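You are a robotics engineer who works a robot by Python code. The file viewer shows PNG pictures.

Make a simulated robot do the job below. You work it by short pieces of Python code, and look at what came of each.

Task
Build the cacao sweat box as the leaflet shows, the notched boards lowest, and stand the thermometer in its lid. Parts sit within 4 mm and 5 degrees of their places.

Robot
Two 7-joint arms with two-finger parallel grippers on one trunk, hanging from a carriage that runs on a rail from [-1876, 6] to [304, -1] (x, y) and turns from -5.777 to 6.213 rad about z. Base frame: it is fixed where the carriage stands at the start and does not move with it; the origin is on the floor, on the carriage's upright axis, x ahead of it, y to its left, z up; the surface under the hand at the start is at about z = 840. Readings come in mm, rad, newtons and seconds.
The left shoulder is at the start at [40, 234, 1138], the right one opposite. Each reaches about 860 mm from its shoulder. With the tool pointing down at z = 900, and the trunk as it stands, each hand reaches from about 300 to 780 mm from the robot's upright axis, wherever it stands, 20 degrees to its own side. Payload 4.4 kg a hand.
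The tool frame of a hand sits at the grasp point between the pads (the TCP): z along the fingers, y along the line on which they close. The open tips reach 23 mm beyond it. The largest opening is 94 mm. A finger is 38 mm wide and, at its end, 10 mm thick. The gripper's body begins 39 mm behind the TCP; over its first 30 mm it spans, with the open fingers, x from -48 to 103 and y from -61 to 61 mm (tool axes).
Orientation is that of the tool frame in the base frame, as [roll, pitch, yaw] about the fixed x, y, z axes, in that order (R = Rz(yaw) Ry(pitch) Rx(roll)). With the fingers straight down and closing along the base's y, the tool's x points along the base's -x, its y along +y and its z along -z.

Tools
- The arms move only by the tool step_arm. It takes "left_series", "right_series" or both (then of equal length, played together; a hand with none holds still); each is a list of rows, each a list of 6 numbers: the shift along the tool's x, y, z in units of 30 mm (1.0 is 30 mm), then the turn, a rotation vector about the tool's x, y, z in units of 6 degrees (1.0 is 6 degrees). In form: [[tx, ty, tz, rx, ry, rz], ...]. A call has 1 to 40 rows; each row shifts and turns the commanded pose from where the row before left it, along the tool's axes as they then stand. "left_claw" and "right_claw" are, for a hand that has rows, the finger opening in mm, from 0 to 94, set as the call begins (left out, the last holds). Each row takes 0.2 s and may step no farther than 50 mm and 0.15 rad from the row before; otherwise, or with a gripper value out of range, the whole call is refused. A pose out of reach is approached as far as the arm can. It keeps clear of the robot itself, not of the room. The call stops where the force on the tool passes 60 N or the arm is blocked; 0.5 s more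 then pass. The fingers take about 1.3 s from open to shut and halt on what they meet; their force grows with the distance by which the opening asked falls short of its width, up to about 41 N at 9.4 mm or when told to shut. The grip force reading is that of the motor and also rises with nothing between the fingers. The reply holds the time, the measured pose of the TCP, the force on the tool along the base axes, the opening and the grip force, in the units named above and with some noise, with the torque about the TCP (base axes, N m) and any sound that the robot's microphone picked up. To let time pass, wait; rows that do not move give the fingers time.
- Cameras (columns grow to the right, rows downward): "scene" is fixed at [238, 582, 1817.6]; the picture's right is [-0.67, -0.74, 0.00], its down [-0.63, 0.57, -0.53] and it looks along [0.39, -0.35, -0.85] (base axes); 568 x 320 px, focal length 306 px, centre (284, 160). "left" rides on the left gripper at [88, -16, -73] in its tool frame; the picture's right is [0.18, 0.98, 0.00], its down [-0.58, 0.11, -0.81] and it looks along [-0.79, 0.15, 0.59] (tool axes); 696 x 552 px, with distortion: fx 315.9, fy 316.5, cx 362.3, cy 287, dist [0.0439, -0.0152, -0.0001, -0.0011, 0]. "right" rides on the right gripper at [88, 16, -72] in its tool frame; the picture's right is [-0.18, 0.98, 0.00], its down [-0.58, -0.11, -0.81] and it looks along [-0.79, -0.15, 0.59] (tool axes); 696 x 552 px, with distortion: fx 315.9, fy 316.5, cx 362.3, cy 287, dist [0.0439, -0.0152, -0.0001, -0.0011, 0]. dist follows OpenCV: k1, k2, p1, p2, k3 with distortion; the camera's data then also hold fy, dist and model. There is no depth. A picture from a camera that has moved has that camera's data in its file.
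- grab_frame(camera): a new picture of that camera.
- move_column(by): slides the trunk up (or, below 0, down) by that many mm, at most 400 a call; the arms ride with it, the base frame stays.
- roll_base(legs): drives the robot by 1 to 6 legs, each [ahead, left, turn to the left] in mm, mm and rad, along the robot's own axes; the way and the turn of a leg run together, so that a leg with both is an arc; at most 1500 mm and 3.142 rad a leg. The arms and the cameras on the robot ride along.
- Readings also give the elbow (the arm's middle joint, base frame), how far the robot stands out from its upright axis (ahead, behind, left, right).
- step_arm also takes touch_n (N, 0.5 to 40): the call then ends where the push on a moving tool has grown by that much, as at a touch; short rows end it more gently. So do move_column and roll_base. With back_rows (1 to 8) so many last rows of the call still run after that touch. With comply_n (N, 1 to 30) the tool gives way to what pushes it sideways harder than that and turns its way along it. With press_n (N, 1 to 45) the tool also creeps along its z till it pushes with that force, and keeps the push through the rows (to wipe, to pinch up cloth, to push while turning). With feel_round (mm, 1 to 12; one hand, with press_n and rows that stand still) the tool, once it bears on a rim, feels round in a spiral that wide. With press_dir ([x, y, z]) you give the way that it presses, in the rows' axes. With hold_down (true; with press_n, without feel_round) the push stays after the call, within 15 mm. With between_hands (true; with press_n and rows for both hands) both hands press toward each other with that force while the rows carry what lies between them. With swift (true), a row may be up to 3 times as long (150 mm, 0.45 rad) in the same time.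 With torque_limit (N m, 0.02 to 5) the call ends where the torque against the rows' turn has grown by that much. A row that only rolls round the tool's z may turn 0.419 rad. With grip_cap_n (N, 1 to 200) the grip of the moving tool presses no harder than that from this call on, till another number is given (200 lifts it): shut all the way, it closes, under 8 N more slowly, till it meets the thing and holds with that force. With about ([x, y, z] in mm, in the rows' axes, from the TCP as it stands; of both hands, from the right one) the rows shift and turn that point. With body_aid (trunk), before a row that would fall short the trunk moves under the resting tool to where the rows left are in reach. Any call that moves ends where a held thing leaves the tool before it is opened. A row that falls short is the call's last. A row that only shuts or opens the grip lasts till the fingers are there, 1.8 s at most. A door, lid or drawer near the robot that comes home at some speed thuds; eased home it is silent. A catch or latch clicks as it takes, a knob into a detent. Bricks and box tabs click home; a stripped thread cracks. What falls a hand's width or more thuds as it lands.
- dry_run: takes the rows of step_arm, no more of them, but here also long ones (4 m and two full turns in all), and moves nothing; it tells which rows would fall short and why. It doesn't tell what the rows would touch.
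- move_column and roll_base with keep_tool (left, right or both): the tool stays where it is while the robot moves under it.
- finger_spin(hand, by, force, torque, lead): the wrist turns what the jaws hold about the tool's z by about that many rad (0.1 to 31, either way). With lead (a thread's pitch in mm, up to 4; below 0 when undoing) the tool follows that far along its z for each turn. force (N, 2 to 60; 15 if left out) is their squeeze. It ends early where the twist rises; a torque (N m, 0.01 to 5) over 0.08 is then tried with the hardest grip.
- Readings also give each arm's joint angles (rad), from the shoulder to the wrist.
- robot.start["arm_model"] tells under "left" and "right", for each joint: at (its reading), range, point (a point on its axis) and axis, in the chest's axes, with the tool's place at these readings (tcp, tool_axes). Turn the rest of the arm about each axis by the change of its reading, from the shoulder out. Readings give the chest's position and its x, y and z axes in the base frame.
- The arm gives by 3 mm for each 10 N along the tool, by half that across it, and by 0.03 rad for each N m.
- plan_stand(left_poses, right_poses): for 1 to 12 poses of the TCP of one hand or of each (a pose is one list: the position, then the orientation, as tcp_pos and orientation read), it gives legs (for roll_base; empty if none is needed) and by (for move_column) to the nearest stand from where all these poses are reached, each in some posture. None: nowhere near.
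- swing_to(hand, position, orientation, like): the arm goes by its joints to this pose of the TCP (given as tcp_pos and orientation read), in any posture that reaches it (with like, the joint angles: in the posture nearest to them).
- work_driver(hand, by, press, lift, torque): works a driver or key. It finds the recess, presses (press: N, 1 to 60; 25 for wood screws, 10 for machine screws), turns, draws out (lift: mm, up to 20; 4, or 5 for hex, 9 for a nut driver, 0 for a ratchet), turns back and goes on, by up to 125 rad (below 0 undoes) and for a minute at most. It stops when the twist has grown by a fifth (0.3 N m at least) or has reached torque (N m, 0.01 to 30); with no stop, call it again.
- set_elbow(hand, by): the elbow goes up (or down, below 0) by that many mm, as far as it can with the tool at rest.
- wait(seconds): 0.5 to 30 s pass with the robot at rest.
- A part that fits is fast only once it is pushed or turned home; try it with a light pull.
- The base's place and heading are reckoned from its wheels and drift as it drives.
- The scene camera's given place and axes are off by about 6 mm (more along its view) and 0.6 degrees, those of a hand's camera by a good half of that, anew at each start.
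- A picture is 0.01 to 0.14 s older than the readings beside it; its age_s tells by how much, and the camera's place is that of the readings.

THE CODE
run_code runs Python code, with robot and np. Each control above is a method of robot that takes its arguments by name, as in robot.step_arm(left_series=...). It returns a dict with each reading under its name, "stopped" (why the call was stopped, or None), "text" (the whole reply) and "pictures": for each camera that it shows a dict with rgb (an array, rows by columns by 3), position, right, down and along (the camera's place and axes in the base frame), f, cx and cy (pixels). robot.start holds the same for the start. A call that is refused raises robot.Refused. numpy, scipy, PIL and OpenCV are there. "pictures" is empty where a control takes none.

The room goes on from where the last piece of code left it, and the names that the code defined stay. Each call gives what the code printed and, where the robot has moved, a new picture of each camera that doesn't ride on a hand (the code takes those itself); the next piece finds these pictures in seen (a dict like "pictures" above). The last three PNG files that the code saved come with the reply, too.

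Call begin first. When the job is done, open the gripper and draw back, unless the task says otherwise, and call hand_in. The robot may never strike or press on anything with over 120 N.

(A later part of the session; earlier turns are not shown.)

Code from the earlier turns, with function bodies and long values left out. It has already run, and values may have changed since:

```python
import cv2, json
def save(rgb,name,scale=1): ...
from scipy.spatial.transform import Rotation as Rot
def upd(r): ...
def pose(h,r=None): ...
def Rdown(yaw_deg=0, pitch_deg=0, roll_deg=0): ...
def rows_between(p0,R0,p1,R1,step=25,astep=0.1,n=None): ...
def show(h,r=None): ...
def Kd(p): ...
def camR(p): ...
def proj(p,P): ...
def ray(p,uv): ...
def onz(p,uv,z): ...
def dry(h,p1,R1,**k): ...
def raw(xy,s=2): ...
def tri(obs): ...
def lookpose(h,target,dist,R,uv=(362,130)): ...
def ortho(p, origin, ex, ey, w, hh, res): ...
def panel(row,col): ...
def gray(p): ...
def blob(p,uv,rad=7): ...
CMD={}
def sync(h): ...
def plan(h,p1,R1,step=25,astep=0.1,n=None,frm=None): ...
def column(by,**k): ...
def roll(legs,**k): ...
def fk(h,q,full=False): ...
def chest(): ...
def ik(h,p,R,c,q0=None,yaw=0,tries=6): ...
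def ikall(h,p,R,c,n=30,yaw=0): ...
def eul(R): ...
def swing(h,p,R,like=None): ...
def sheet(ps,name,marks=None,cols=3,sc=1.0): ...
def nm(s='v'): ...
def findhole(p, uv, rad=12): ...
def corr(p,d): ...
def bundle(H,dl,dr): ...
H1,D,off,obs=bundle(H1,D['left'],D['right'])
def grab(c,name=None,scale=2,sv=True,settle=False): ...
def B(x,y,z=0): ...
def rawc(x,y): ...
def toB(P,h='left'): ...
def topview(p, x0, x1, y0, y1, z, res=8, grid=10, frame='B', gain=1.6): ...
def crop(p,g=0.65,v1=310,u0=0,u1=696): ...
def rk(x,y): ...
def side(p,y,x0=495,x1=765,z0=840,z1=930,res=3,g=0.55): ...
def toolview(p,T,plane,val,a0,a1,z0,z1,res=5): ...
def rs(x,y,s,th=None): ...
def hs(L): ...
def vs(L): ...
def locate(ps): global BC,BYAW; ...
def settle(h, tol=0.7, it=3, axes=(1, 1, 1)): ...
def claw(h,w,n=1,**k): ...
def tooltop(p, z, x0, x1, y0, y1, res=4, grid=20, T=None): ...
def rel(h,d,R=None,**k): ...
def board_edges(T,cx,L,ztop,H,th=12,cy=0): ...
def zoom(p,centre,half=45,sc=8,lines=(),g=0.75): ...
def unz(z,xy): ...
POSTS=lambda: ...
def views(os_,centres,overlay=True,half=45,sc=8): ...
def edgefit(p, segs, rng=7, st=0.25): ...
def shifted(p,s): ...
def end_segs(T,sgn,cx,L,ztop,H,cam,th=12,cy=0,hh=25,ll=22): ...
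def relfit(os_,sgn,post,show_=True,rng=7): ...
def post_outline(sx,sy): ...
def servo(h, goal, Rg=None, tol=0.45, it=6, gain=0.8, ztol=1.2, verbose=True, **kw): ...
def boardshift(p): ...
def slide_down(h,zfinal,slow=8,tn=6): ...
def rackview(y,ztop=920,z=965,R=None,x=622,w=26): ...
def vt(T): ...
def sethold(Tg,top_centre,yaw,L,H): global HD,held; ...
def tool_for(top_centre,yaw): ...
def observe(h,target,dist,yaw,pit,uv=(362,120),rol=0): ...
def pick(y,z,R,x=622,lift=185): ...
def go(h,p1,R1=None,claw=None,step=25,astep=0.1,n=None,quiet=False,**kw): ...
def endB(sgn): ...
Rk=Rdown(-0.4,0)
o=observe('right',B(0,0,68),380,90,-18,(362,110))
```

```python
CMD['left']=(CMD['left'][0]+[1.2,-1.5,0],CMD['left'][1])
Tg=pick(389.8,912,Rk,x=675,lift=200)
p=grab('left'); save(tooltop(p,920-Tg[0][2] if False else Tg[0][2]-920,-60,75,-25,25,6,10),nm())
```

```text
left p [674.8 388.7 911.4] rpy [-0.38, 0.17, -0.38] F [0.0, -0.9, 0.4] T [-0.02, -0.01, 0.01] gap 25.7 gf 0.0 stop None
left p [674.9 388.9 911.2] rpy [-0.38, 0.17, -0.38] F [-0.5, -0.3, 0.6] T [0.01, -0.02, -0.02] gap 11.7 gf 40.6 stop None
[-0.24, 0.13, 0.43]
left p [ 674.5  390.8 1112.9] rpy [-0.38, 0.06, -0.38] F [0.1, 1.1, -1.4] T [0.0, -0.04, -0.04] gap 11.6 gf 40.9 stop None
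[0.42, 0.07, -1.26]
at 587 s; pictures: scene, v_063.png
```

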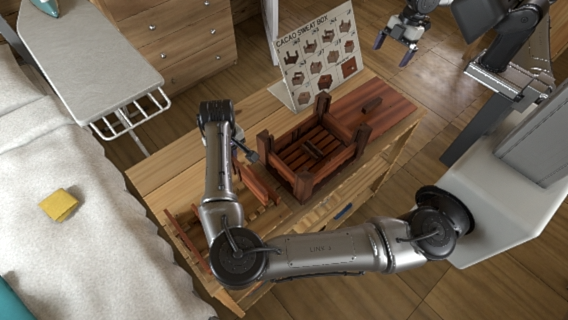

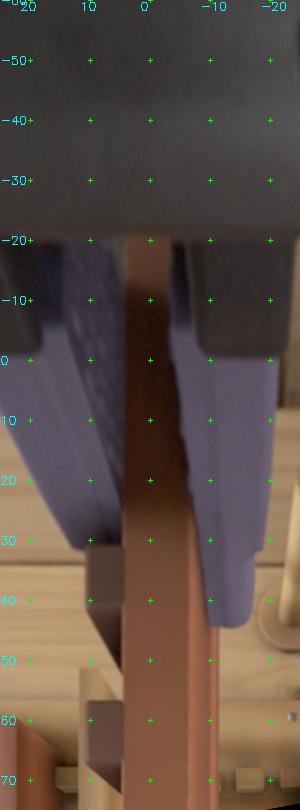

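```python
HD=(np.zeros(3),np.eye(3)); held=dict(cx=46.3,L=240,ztop=-7.5,H=68)
go('right',[600,-250,1190],Rdown(90,20),quiet=True)
go('left',[620,300,1115],Rdown(-40,0),step=18,astep=0.07,quiet=True)
Rf=Rdown(-90.35,0)
tg=B(-94.9,-46.3,0); tg[2]=1115
go('left',tg,Rf,step=15,astep=0.07,quiet=True)
tg[2]=1086; go('left',tg,Rf,step=5,touch_n=3)
o2=observe('right',B(-94.9,-118,140),260,140,18)
o1=observe('right',B(-94.9,-118,140),230,95,30)
E=relfit([o for o in (o1,o2) if o],-1,(-1,-1)); show('left'); print(CMD['left'][0])
if o2: save(crop(o2,0.7),nm(),2)
```

```text
left p [ 518.5   52.3 1088.9] rpy [-0.03, -0.69, -90.56] F [-1.0, 0.0, -1.0] T [-0.05, 0.03, 0.0] gap 11.6 gf 41.1 stop None
cam [ 641.3 -157.3 1210.7] tcp [ 572.1  -70.8 1162.2]
cam [ 514.5 -216.5 1149.3] tcp [ 522.6  -97.8 1126.6]
shifts [-1.8 -3.5] [-0.8 -1.5]
shifts [ 0.5 -2.8] [ 0.5 -1.8]
model end [ -95.3 -121.   152.8] corr [ 0.4 -1.1 -0.4] => end in box frame [ -94.9 -122.1  152.4] res px [-0.  -0.   0.   0.1]
left p [ 518.5   52.2 1088.9] rpy [-0.03, -0.69, -90.56] F [0.0, 0.2, -1.7] T [-0.03, -0.01, 0.02] gap 11.6 gf 41.5 stop None
[ 518.4   52.5 1086. ]
at 601 s; pictures: scene, v_064.png, v_065.png
```

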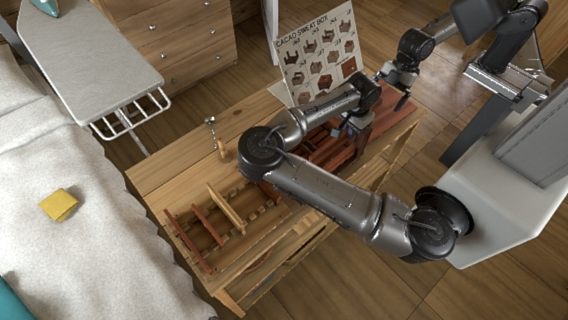

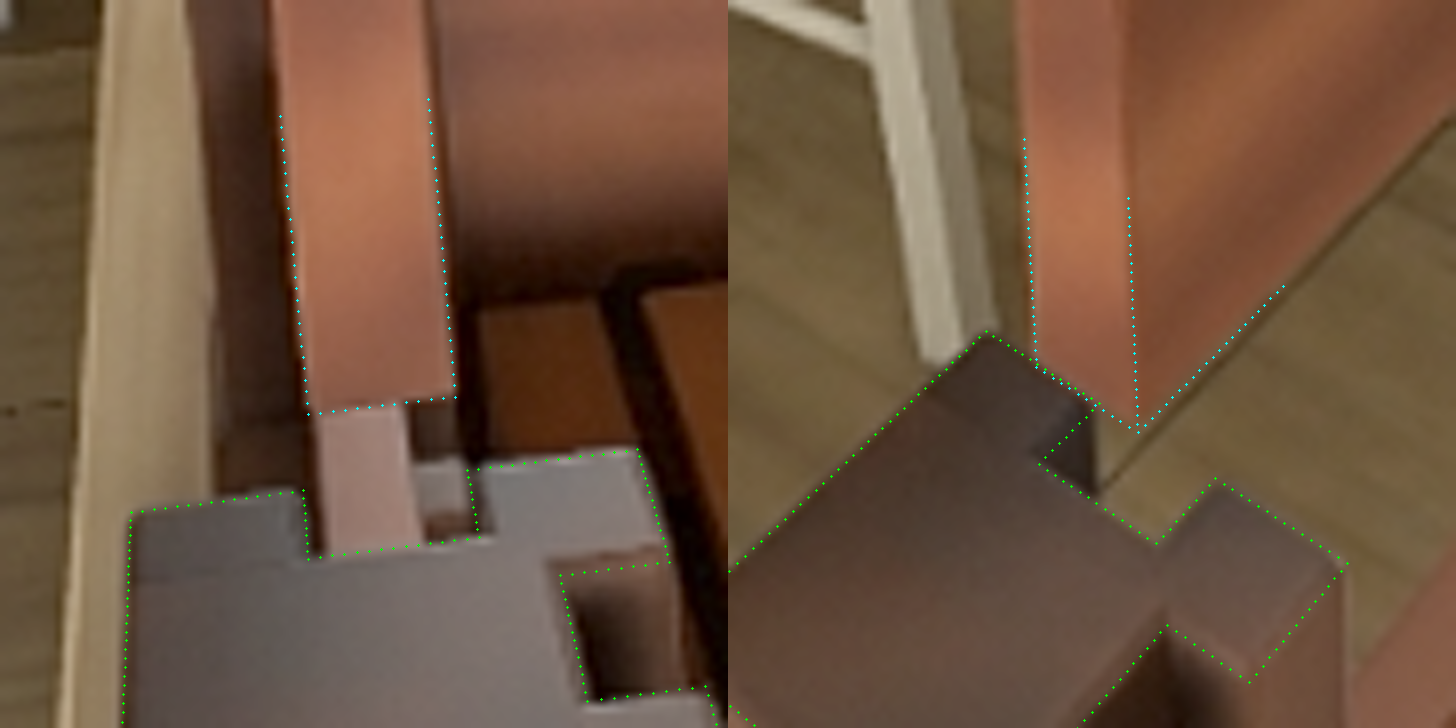

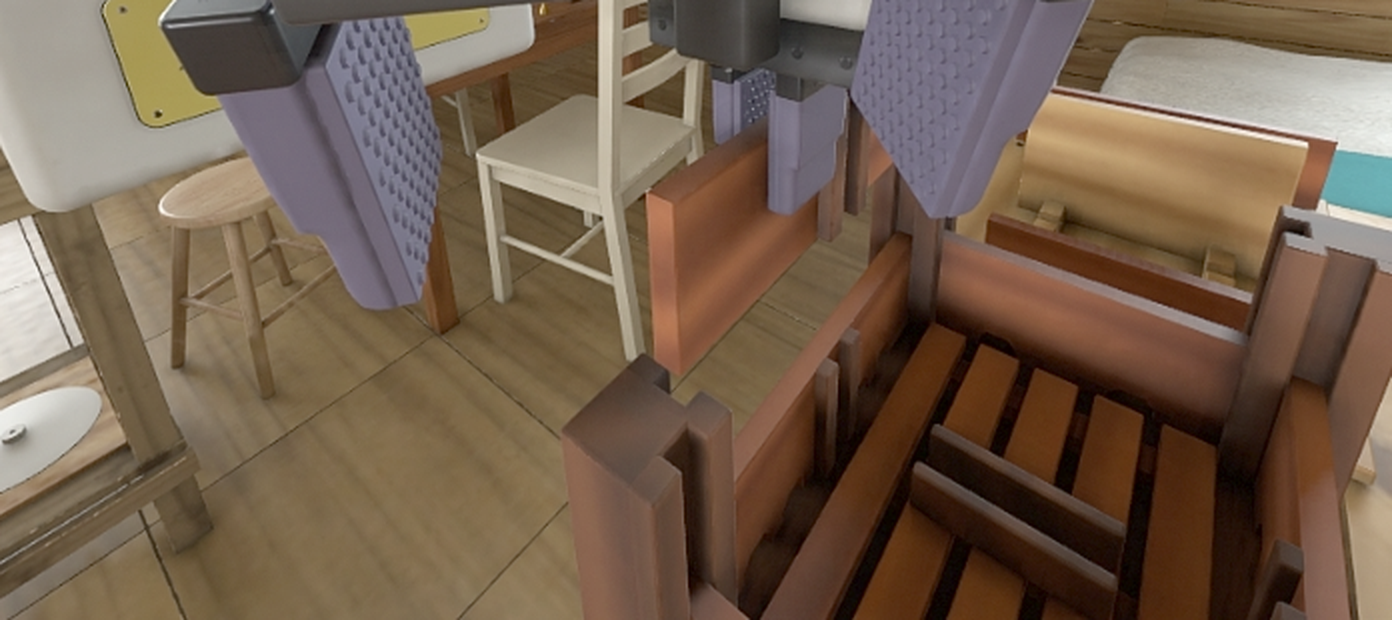

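```python
def fixrot(h,Rwant,gain=0.7):
    # re-base the tracked command so that asking for Rwant removes the standing error
    er=Rot.from_matrix(pose(h)[1]@CMD[h][1].T).as_rotvec(); print('rot err',np.degrees(er).round(2).tolist())
    CMD[h]=(CMD[h][0],Rot.from_rotvec(er*gain).as_matrix()@CMD[h][1])
bias=E-endB(-1); print(bias)
fixrot('left',Rf)
rel('left',[0,2.0,-4],Rf,step=2,touch_n=2.5); print(endB(-1)+bias,endB(1)+bias)
r=rel('left',[0,0,-22],step=2,touch_n=2.5)
upd(robot.wait(seconds=0.5)); show('left'); print(endB(-1)+bias,endB(1)+bias)
o1=grab('right'); save(zoom(o1,B(-94.7,-118,150),80,5)[0],nm())
```

```text
[ 0.5 45.3  6.4]
rot err [-0.69, 0.04, -0.21]
left p [ 518.8   53.9 1084.2] rpy [-0.21, 0.0, -90.45] F [-0.2, 0.2, -2.3] T [-0.06, -0.03, 0.01] gap 11.6 gf 40.9 stop None
[ -94.6 -119.6  146.2] [-93.9 120.4 146.2]
** touch
left p [ 518.2   54.2 1075.4] rpy [-0.21, 0.0, -90.45] F [-0.5, 0.3, -1.5] T [-0.06, 0.03, 0.0] gap 11.6 gf 40.6 stop touch
left p [ 518.3   55.3 1074.8] rpy [-0.21, 0.06, -90.33] F [-0.6, -1.6, -0.7] T [-0.04, -0.01, 0.02] gap 11.6 gf 41.3 stop None
[ -94.8 -118.1  136.7] [-94.6 121.9 136.9]
at 604 s; pictures: scene, v_066.png
```

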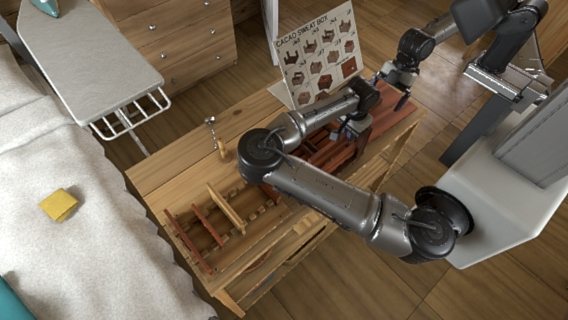

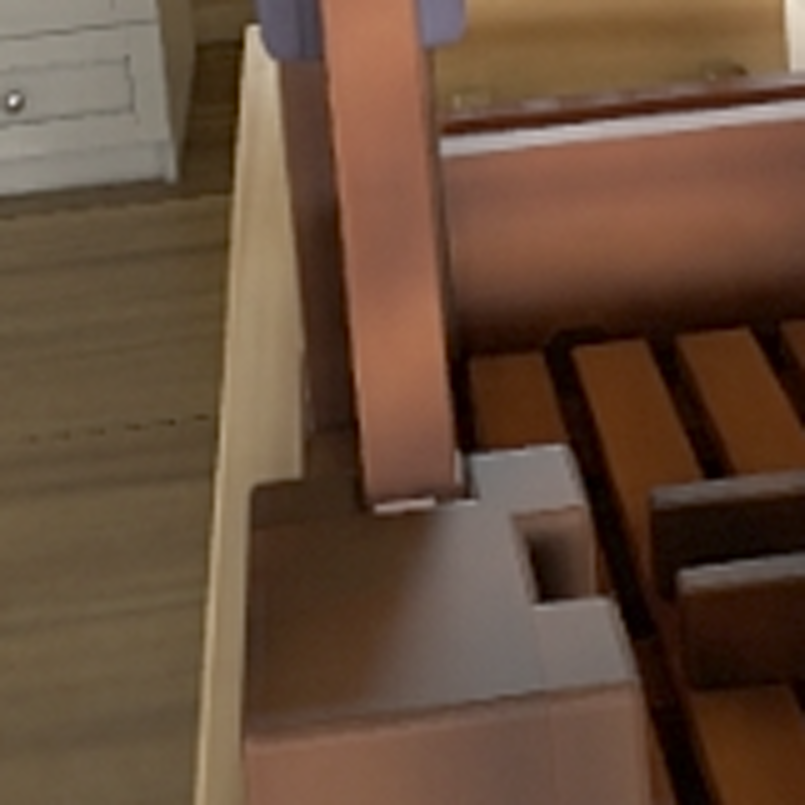

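```python
def endB(sgn):
    t,R=vt(pose('left')); return toB(t+R@[held['cx']+sgn*held['L']/2,0,held['ztop']+held['H']])
r=rel('left',[0,-1.2,0],step=2,touch_n=4)
r=rel('left',[0,0,-16],step=2,touch_n=3)
r=upd(robot.wait(seconds=0.5)); show('left'); print(r['left_mean force'],endB(-1),endB(1))
```

```text
left p [ 518.2   55.3 1074.7] rpy [-0.21, 0.06, -90.45] F [-0.2, -1.5, 0.2] T [0.05, -0.01, 0.0] gap 11.6 gf 41.1 stop None
** touch
left p [ 518.8   54.9 1073.8] rpy [-0.03, 0.29, -90.39] F [-0.6, -1.1, -1.7] T [-0.04, 0.04, -0.03] gap 11.6 gf 41.5 stop touch
left p [ 518.8   54.8 1073.6] rpy [-0.15, 0.29, -90.39] F [0.0, -0.1, -0.7] T [-0.05, -0.01, 0.03] gap 11.6 gf 41.1 stop None
[0.03, -0.28, -0.87] [ -94.8 -117.4  136.3] [-94.3 122.6 137.5]
at 607 s; pictures: scene
```

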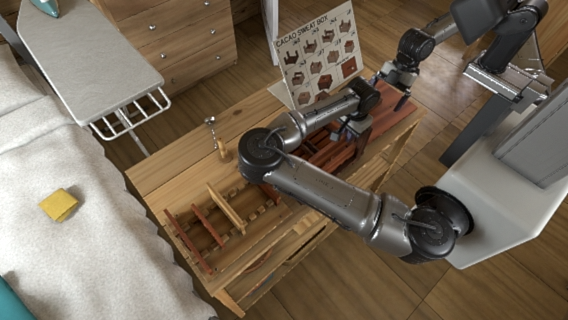

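```python
rel('left',[0,-1.0,3],step=2,touch_n=5)
r=rel('left',[0,-0.8,0],step=2,touch_n=5); print(endB(-1),endB(1))
r=rel('left',[0,0,-18],step=2,touch_n=3)
r=upd(robot.wait(seconds=0.5)); show('left'); print(r['left_mean force'],endB(-1),endB(1))
```

```text
left p [ 517.3   53.3 1076.7] rpy [-0.03, 0.17, -90.39] F [0.1, 0.7, -1.8] T [-0.01, 0.0, -0.01] gap 11.6 gf 40.8 stop None
left p [ 518.7   51.2 1076. ] rpy [-0.03, 0.17, -90.39] F [-0.1, -0.9, -1.6] T [-0.06, -0.02, 0.0] gap 11.6 gf 41.5 stop None
[ -94.7 -121.1  138.9] [-94.3 118.9 139.6]
** touch
left p [ 517.2   52.7 1069.4] rpy [0.02, 0.34, -90.33] F [-0.1, -0.1, -1.1] T [-0.06, -0.05, 0.02] gap 11.6 gf 40.8 stop touch
left p [ 517.2   52.7 1069.4] rpy [0.02, 0.34, -90.33] F [0.5, 0.5, -0.4] T [-0.07, -0.03, 0.05] gap 11.6 gf 40.8 stop None
[0.66, -0.04, -1.3] [ -96.1 -119.4  132.1] [-95.9 120.6 133.5]
at 610 s; pictures: scene
```

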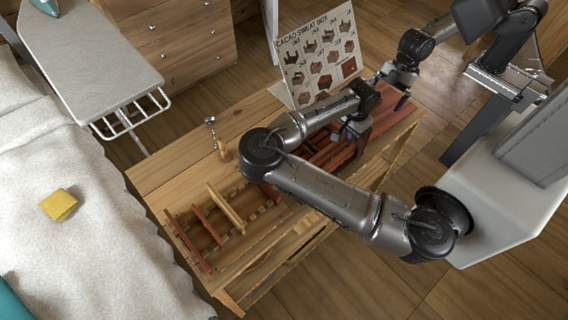

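```python
r=rel('left',[0.6,0,-14],step=2,touch_n=5)
r=upd(robot.wait(seconds=0.5)); print(r['left_mean force'],endB(-1),endB(1))
o2=observe('right',B(-94.9,-40,140),330,135,22)
save(crop(o2,0.7),nm(),2)
```

```text
left p [ 518.    51.4 1057.4] rpy [-0.09, 0.29, -90.5] F [-0.4, 1.2, -1.0] T [-0.05, 0.0, -0.04] gap 11.6 gf 40.9 stop None
[-0.29, 0.52, -1.26] [ -95.6 -120.9  120.2] [-94.7 119.1 121.4]
cam [ 669.7 -136.4 1241.5] tcp [ 607.2  -44.7 1203.8]
at 615 s; pictures: scene, v_067.png
```

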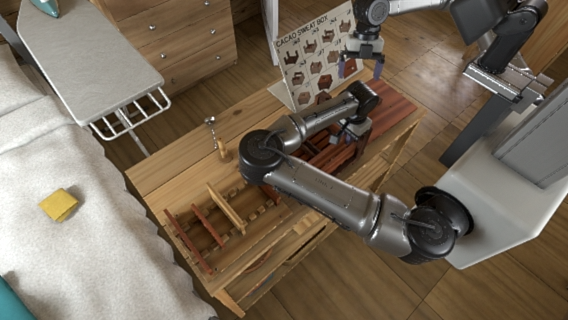

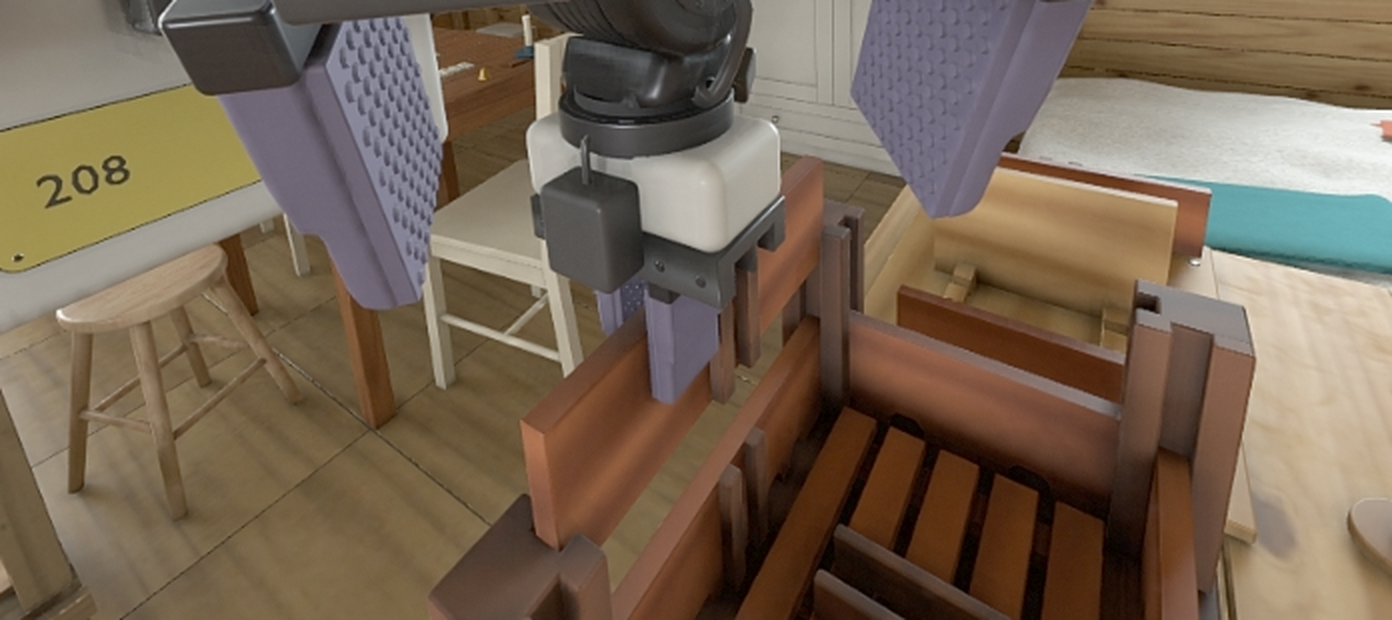

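```python
rel('left',[0,0.7,-20],step=3,touch_n=6,quiet=True)
ok=slide_down('left',1005); print(endB(-1),endB(1))
claw('left',28)
rel('left',[0,0,45],step=6,quiet=True,touch_n=5); 
go('right',[640,-200,1210],Rdown(110,20),quiet=True)
rel('left',[0,0,70],quiet=True)
go('left',[620,330,1130],Rdown(-30,0),quiet=True)
o=observe('right',B(-88,0,80),230,175,12)
if o:
    im=ortho(o,B(-82.4,-40,150)+off,B(0,1)-B(0,0),[0,0,-1],80,140,6); save(hs([cv2.resize(crop(o,0.7),None,fx=1.6,fy=1.6),((im/255.)**0.6*255).astype(np.uint8)]),nm())
```

```text
left p [ 519.3   52.6 1012.4] rpy [0.09, 0.17, -90.45] F [-0.1, -0.2, -0.4] T [-0.05, -0.01, 0.03] gap 11.6 gf 41.0 stop None
** touch
left p [ 518.7   52.2 1007.1] rpy [-0.03, 0.0, -90.27] F [-0.1, -0.1, 0.2] T [-0.18, 0.02, -0.01] gap 11.6 gf 40.8 stop None
[-0.01, 0.24, 0.15]
[ -94.6 -120.3   70.2] [-94.6 119.7  70.2]
left p [ 518.7   52.3 1007.1] rpy [-0.03, 0.0, -90.27] F [0.0, -0.6, 0.2] T [-0.02, -0.03, 0.01] gap 27.4 gf 0.0 stop None
cam [ 662.9   65.2 1143.5] tcp [ 565.9   92.9 1085.5]
at 633 s; pictures: scene, v_068.png
```

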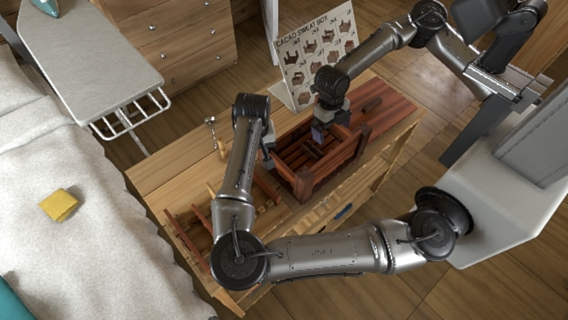

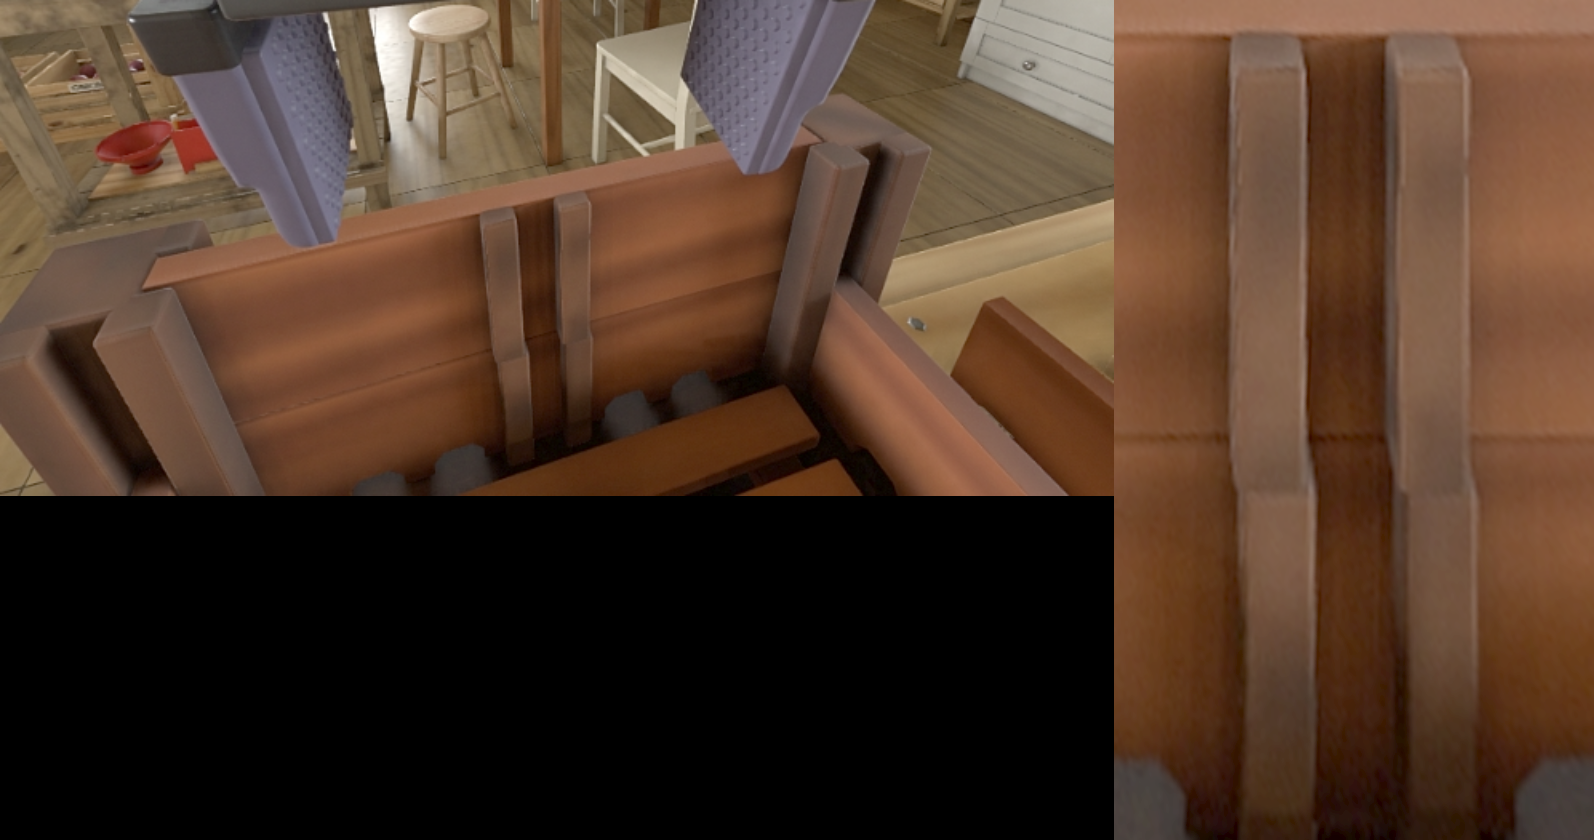

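```python
go('right',[600,-20,1200],Rdown(130,15),quiet=True); go('right',[640,-250,1190],Rdown(90,20),quiet=True)
go('left',[674.5,611,1110],Rk,quiet=True)
p=rackview(611,R=Rk,x=674.5,z=958)
```

```text
left p [673.9 611.3 961.7] rpy [0.26, 0.11, 0.09] F [-1.3, -0.9, 0.2] T [0.0, -0.02, 0.01] gap 26.3 gf 0.1 stop None
at 647 s; pictures: scene, v_069.png
```

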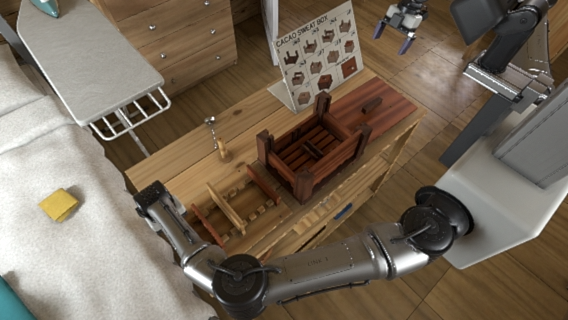

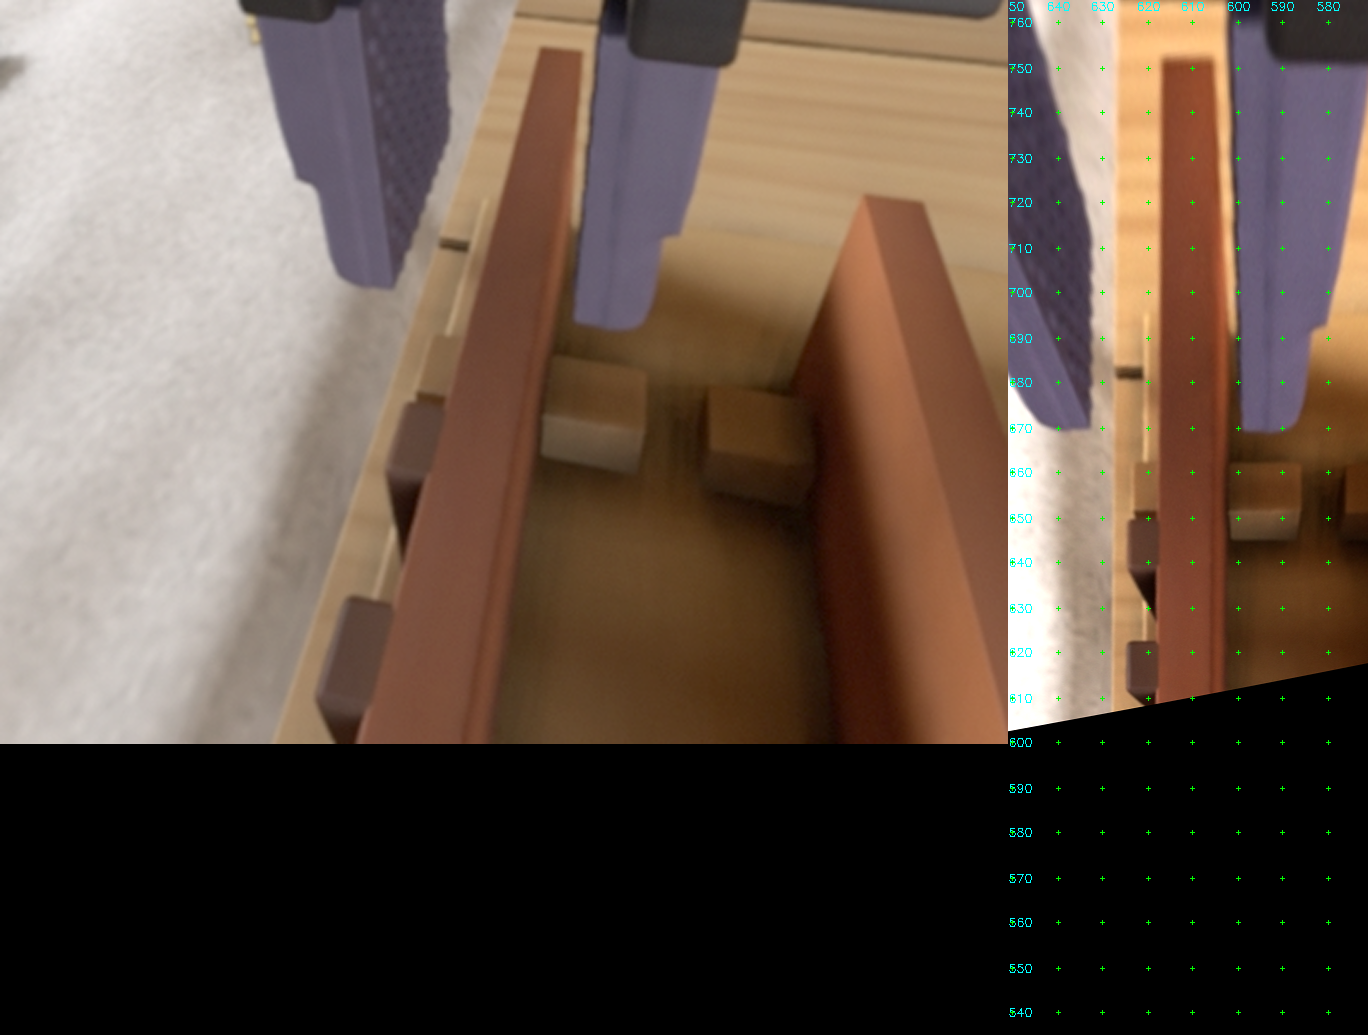

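```python
fixrot('left',Rk)
Tg=pick(611.5,912,Rk,x=675,lift=203)
HD=(np.zeros(3),np.eye(3)); held=dict(cx=Tg[0][0]-630,L=240.5,ztop=Tg[0][2]-920,H=70); print(held)
Rf=Rdown(90-0.3,0)
go('left',[680,380,1120],Rdown(35,0),step=18,astep=0.07,quiet=True)
tg=B(94.9,held['cx'],0); tg[2]=1118
dry('left',tg,Rf)
```

```text
rot err [0.26, 0.11, 0.49]
left p [673.9 612.2 914.6] rpy [0.03, 0.06, -0.38] F [-0.3, -0.1, -0.3] T [0.01, 0.03, -0.01] gap 26.3 gf 0.1 stop None
left p [674.4 612.1 913.7] rpy [-0.03, 0.06, -0.09] F [1.0, -1.8, -1.1] T [-0.08, -0.02, 0.09] gap 11.5 gf 40.7 stop None
[0.11, -1.81, 0.03]
left p [ 674.4  612.7 1116.7] rpy [-0.03, 0.0, -0.44] F [-0.2, -0.2, -1.4] T [0.02, -0.05, -0.02] gap 11.5 gf 40.9 stop None
[0.12, -0.03, -1.33]
{'cx': np.float64(44.39999999999998), 'L': 240.5, 'ztop': np.float64(-6.2999999999999545), 'H': 70}
every row is in reach
at 661 s; pictures: scene
```

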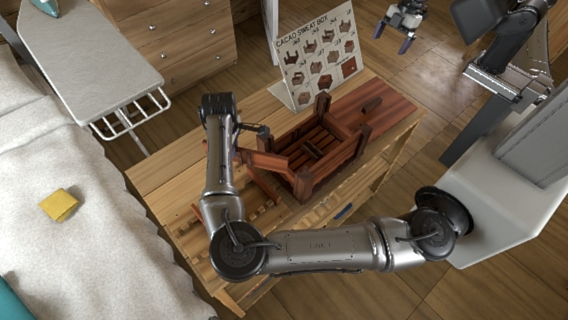

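```python
go('left',tg,Rf,step=15,astep=0.07,quiet=True)
tg[2]=1089; go('left',tg,Rf,step=5,touch_n=3)
o1=observe('right',B(94.9,-118,140),240,95,30)
o2=observe('right',B(94.9,-118,140),260,40,22)
E=relfit([o for o in (o1,o2) if o],1,(1,-1)); show('left'); print(CMD['left'][0],endB(1),endB(-1))
if o2: save(crop(o2,0.7),nm(),2)
```

```text
left p [ 706.9  142.6 1092.5] rpy [-0.02, 0.11, 89.47] F [-0.3, 0.4, -1.1] T [0.06, -0.02, 0.0] gap 11.5 gf 41.4 stop None
cam [ 701.1 -221.3 1154.2] tcp [ 712.3 -106.9 1132.2]
cam [ 541.8 -130.3 1195.2] tcp [ 640.   -70.9 1156.7]
shifts [-0.5 -1.2] [2. 0.]
shifts [-2.8 -0.2] [1.2 0. ]
model end [  92.8 -119.5  152.5] corr [-1.1  0.3  0.3] => end in box frame [  91.6 -119.3  152.9] res px [-0.2  0.5 -0.1 -0.5]
left p [ 707.2  143.1 1092.3] rpy [-0.02, 0.11, 89.47] F [-0.2, -0.1, -1.6] T [0.05, 0.03, 0.0] gap 11.5 gf 41.6 stop None
[ 708.6  142.2 1089. ] [  92.8 -119.5  152.5] [ 93.8 121.  152. ]
at 672 s; pictures: scene, v_070.png, v_071.png
```

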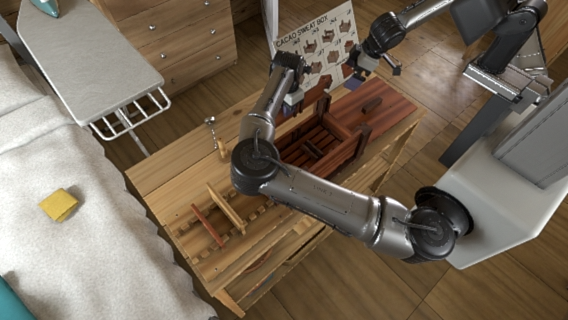

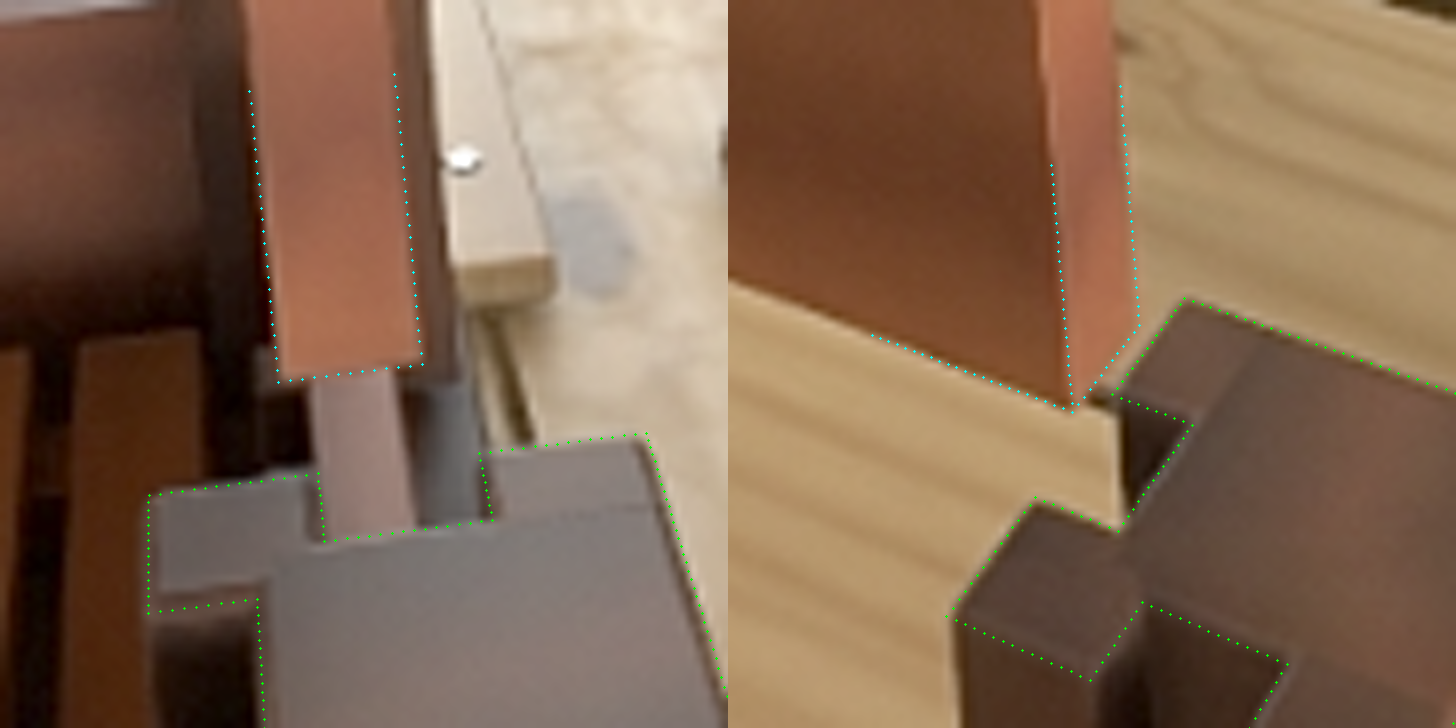

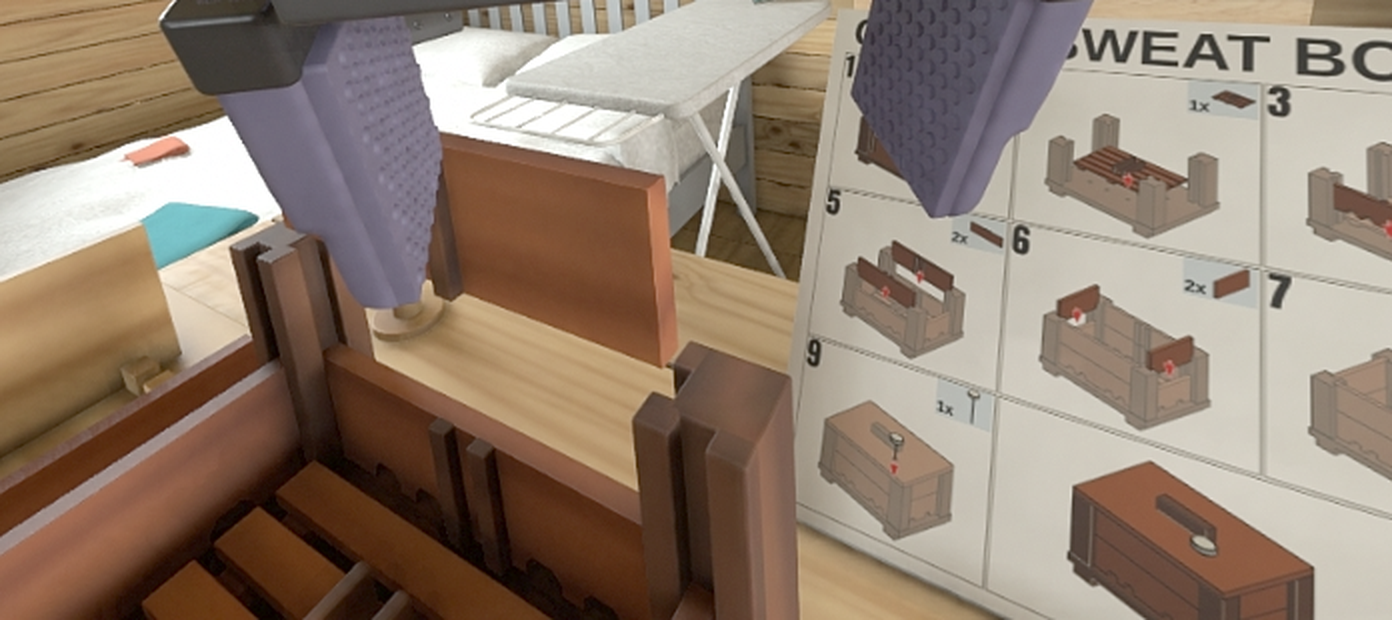

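```python
bias=E-endB(1); print(bias)
o1=observe('right',B(94.9,-118,140),240,95,30)
fixrot('left',Rf)
rel('left',[1.9,-0.4,-4],Rf,step=2,touch_n=2.5); print(endB(1)+bias,endB(-1)+bias)
```

```text
[-1.1  0.2  0.3]
cam [ 700.7 -224.  1154.3] tcp [ 712.3 -106.9 1132.2]
rot err [-0.11, -0.02, -0.23]
left p [ 707.2  143.5 1088.3] rpy [-0.02, 0.11, 89.47] F [-0.6, 0.7, -1.3] T [0.06, 0.03, 0.01] gap 11.5 gf 41.0 stop None
[  91.6 -118.9  148.9] [ 92.7 121.6 148.4]
at 676 s; pictures: scene
```

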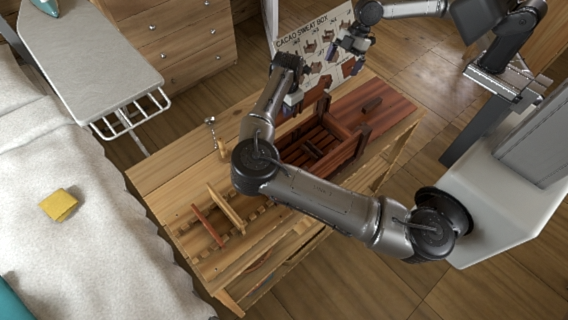

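```python
rel('left',[1.5,-0.7,-2],Rf,step=2,touch_n=2.5); print(endB(1)+bias,endB(-1)+bias, CMD['left'][0])
```

```text
left p [ 709.5  143.2 1087.2] rpy [-0.02, 0.11, 89.47] F [0.7, 0.4, -0.4] T [0.04, 0.0, 0.0] gap 11.5 gf 40.9 stop None
[  93.9 -119.2  147.8] [ 95.  121.3 147.3] [ 712.   141.1 1083. ]
at 676 s; pictures: scene
```

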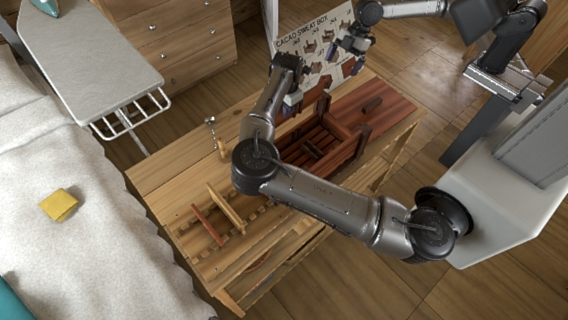

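```python
r=rel('left',[0,-0.3,-24],step=2,touch_n=2.5)
r=upd(robot.wait(seconds=0.5)); show('left'); print(r['left_mean force'],endB(1)+bias,endB(-1)+bias)
o1=grab('right'); save(zoom(o1,B(94.7,-118,150),80,5)[0],nm())
```

```text
** touch
left p [ 709.6  143.4 1079.5] rpy [-0.09, 0.23, 89.47] F [0.5, 0.1, -0.9] T [0.03, 0.04, -0.01] gap 11.5 gf 41.0 stop touch
left p [ 709.6  143.4 1079.5] rpy [-0.02, 0.23, 89.47] F [-1.0, 0.8, -1.9] T [0.09, -0.01, -0.02] gap 11.5 gf 41.5 stop None
[0.08, -0.08, -0.69] [  94.  -119.1  140.4] [ 95.1 121.4 139.4]
at 679 s; pictures: scene, v_072.png
```

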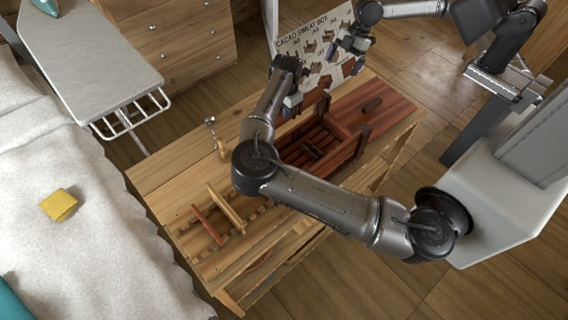

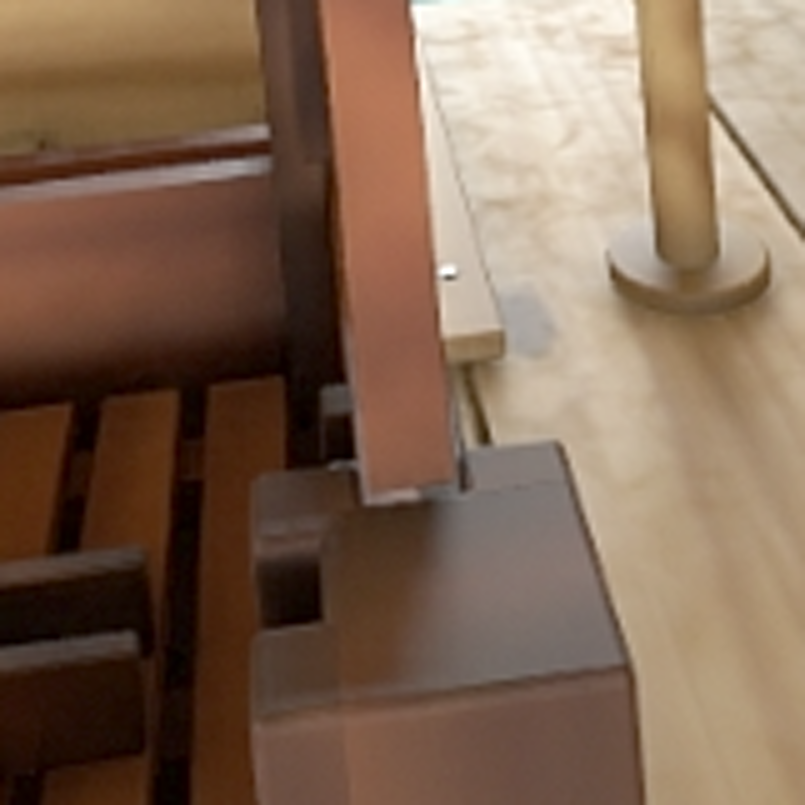

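```python
rel('left',[0,-1.5,4],step=2,touch_n=5); print(endB(1)+bias,endB(-1)+bias)
r=rel('left',[0,0,-20],step=2,touch_n=2.5)
r=upd(robot.wait(seconds=0.5)); show('left'); print(r['left_mean force'],endB(1)+bias,endB(-1)+bias)
```

```text
left p [ 708.1  141.7 1084. ] rpy [-0.02, 0.11, 89.47] F [0.8, 0.1, -1.5] T [0.07, 0.0, 0.05] gap 11.5 gf 41.1 stop None
[  92.6 -120.7  144.6] [ 93.6 119.8 144.1]
** touch
left p [ 710.2  142.  1065.1] rpy [-0.02, 0.23, 89.53] F [0.2, 0.1, -1.7] T [0.11, 0.02, 0.04] gap 11.5 gf 40.6 stop touch
left p [ 710.5  141.5 1064.6] rpy [0.21, 0.11, 89.59] F [-1.2, 0.4, -1.1] T [0.11, 0.1, 0.11] gap 11.5 gf 41.4 stop None
[-1.19, 0.52, -1.24] [  95.  -120.9  125.2] [ 95.6 119.6 124.7]
at 683 s; pictures: scene
```

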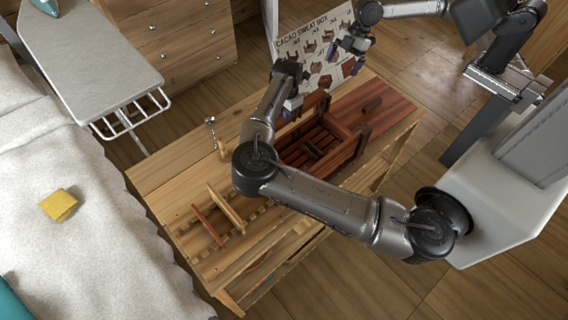

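```python
rel('left',[-1,0.4,-15],step=3,touch_n=6)
ok=slide_down('left',1010); print(endB(1)+bias,endB(-1)+bias)
```

```text
left p [ 709.5  141.6 1049. ] rpy [-0.15, 0.17, 89.64] F [0.4, 0.1, -0.9] T [0.01, 0.0, 0.04] gap 11.5 gf 41.2 stop None
left p [ 707.9  142.4 1019.2] rpy [-0.09, 0.17, 89.64] F [1.2, -1.1, -0.8] T [0.01, 0.01, 0.14] gap 11.5 gf 41.1 stop None
** touch
left p [ 709.6  141.4 1009.4] rpy [-0.09, 0.06, 89.59] F [0.4, 0.5, 0.0] T [0.04, -0.03, 0.07] gap 11.5 gf 40.6 stop None
[-0.06, 0.13, -0.11]
[  94.5 -120.9   69.8] [ 95.  119.6  69.6]
at 689 s; pictures: scene
```

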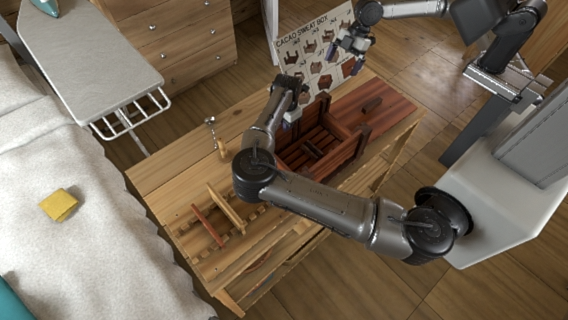

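```python
claw('left',28)
rel('left',[0,0,45],step=6,quiet=True,touch_n=5); rel('left',[0,0,70],quiet=True)
go('right',[640,-200,1190],Rdown(70,20),quiet=True)
go('left',[640,400,1130],Rdown(20,0),quiet=True)
go('right',[600,0,1170],Rdown(30,12),quiet=True)
o=observe('right',B(88,0,80),230,10,12)
if o:
    im=ortho(o,B(82.4,40,150)+off,B(0,-1)-B(0,0),[0,0,-1],80,140,6); save(hs([cv2.resize(crop(o,0.7),None,fx=1.6,fy=1.6),((im/255.)**0.6*255).astype(np.uint8)]),nm())
```

```text
left p [ 709.6  141.4 1009.3] rpy [-0.09, 0.06, 89.59] F [-0.2, 0.0, 0.3] T [-0.01, 0.01, -0.02] gap 27.7 gf 0.1 stop None
cam [ 552.2   91.7 1145.3] tcp [ 661.    93.1 1085.5]
at 702 s; pictures: scene, v_073.png
```

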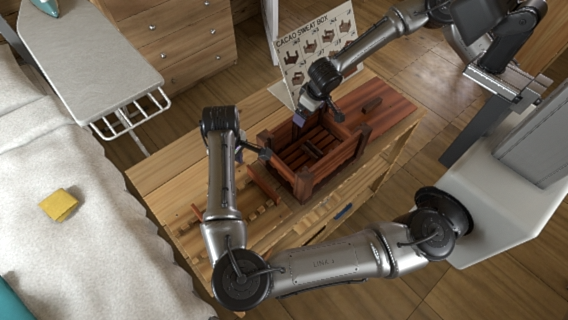

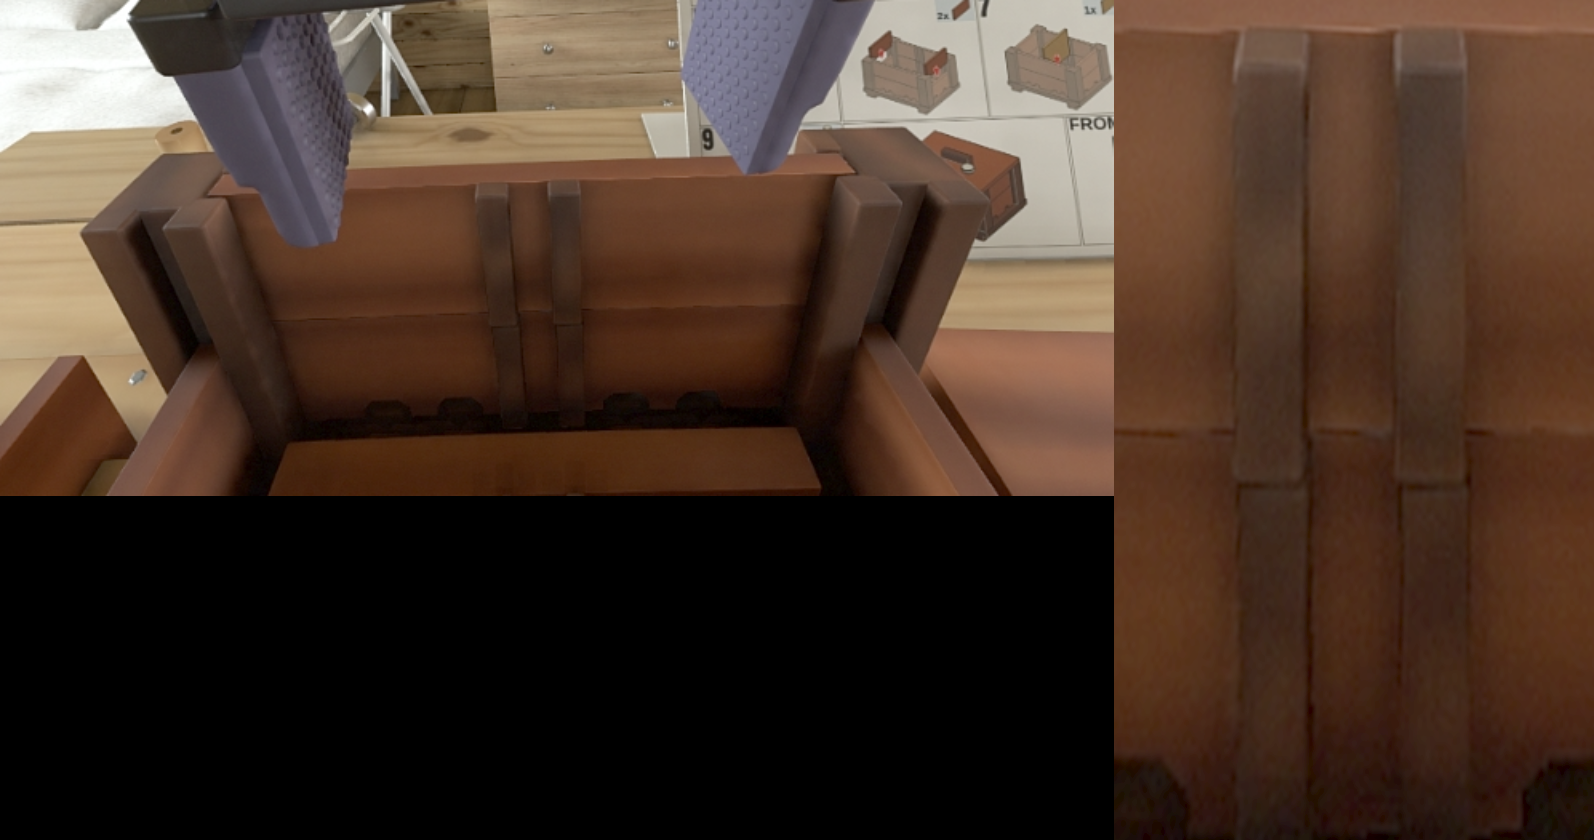

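```python
go('right',[600,0,1170],Rdown(30,12),quiet=True); go('right',[620,-300,1170],Rdown(90,30),quiet=True)
go('left',[630,315,1110],Rk,quiet=True)
p=rackview(315,R=Rk,x=630,z=958); print(CMD['left'][0])
```

```text
left p [626.5 317.3 959.1] rpy [0.09, 0.11, -0.55] F [-0.2, 0.5, 0.3] T [-0.01, 0.0, 0.0] gap 26.3 gf 0.1 stop None
[630. 315. 958.]
at 714 s; pictures: scene, v_074.png
```

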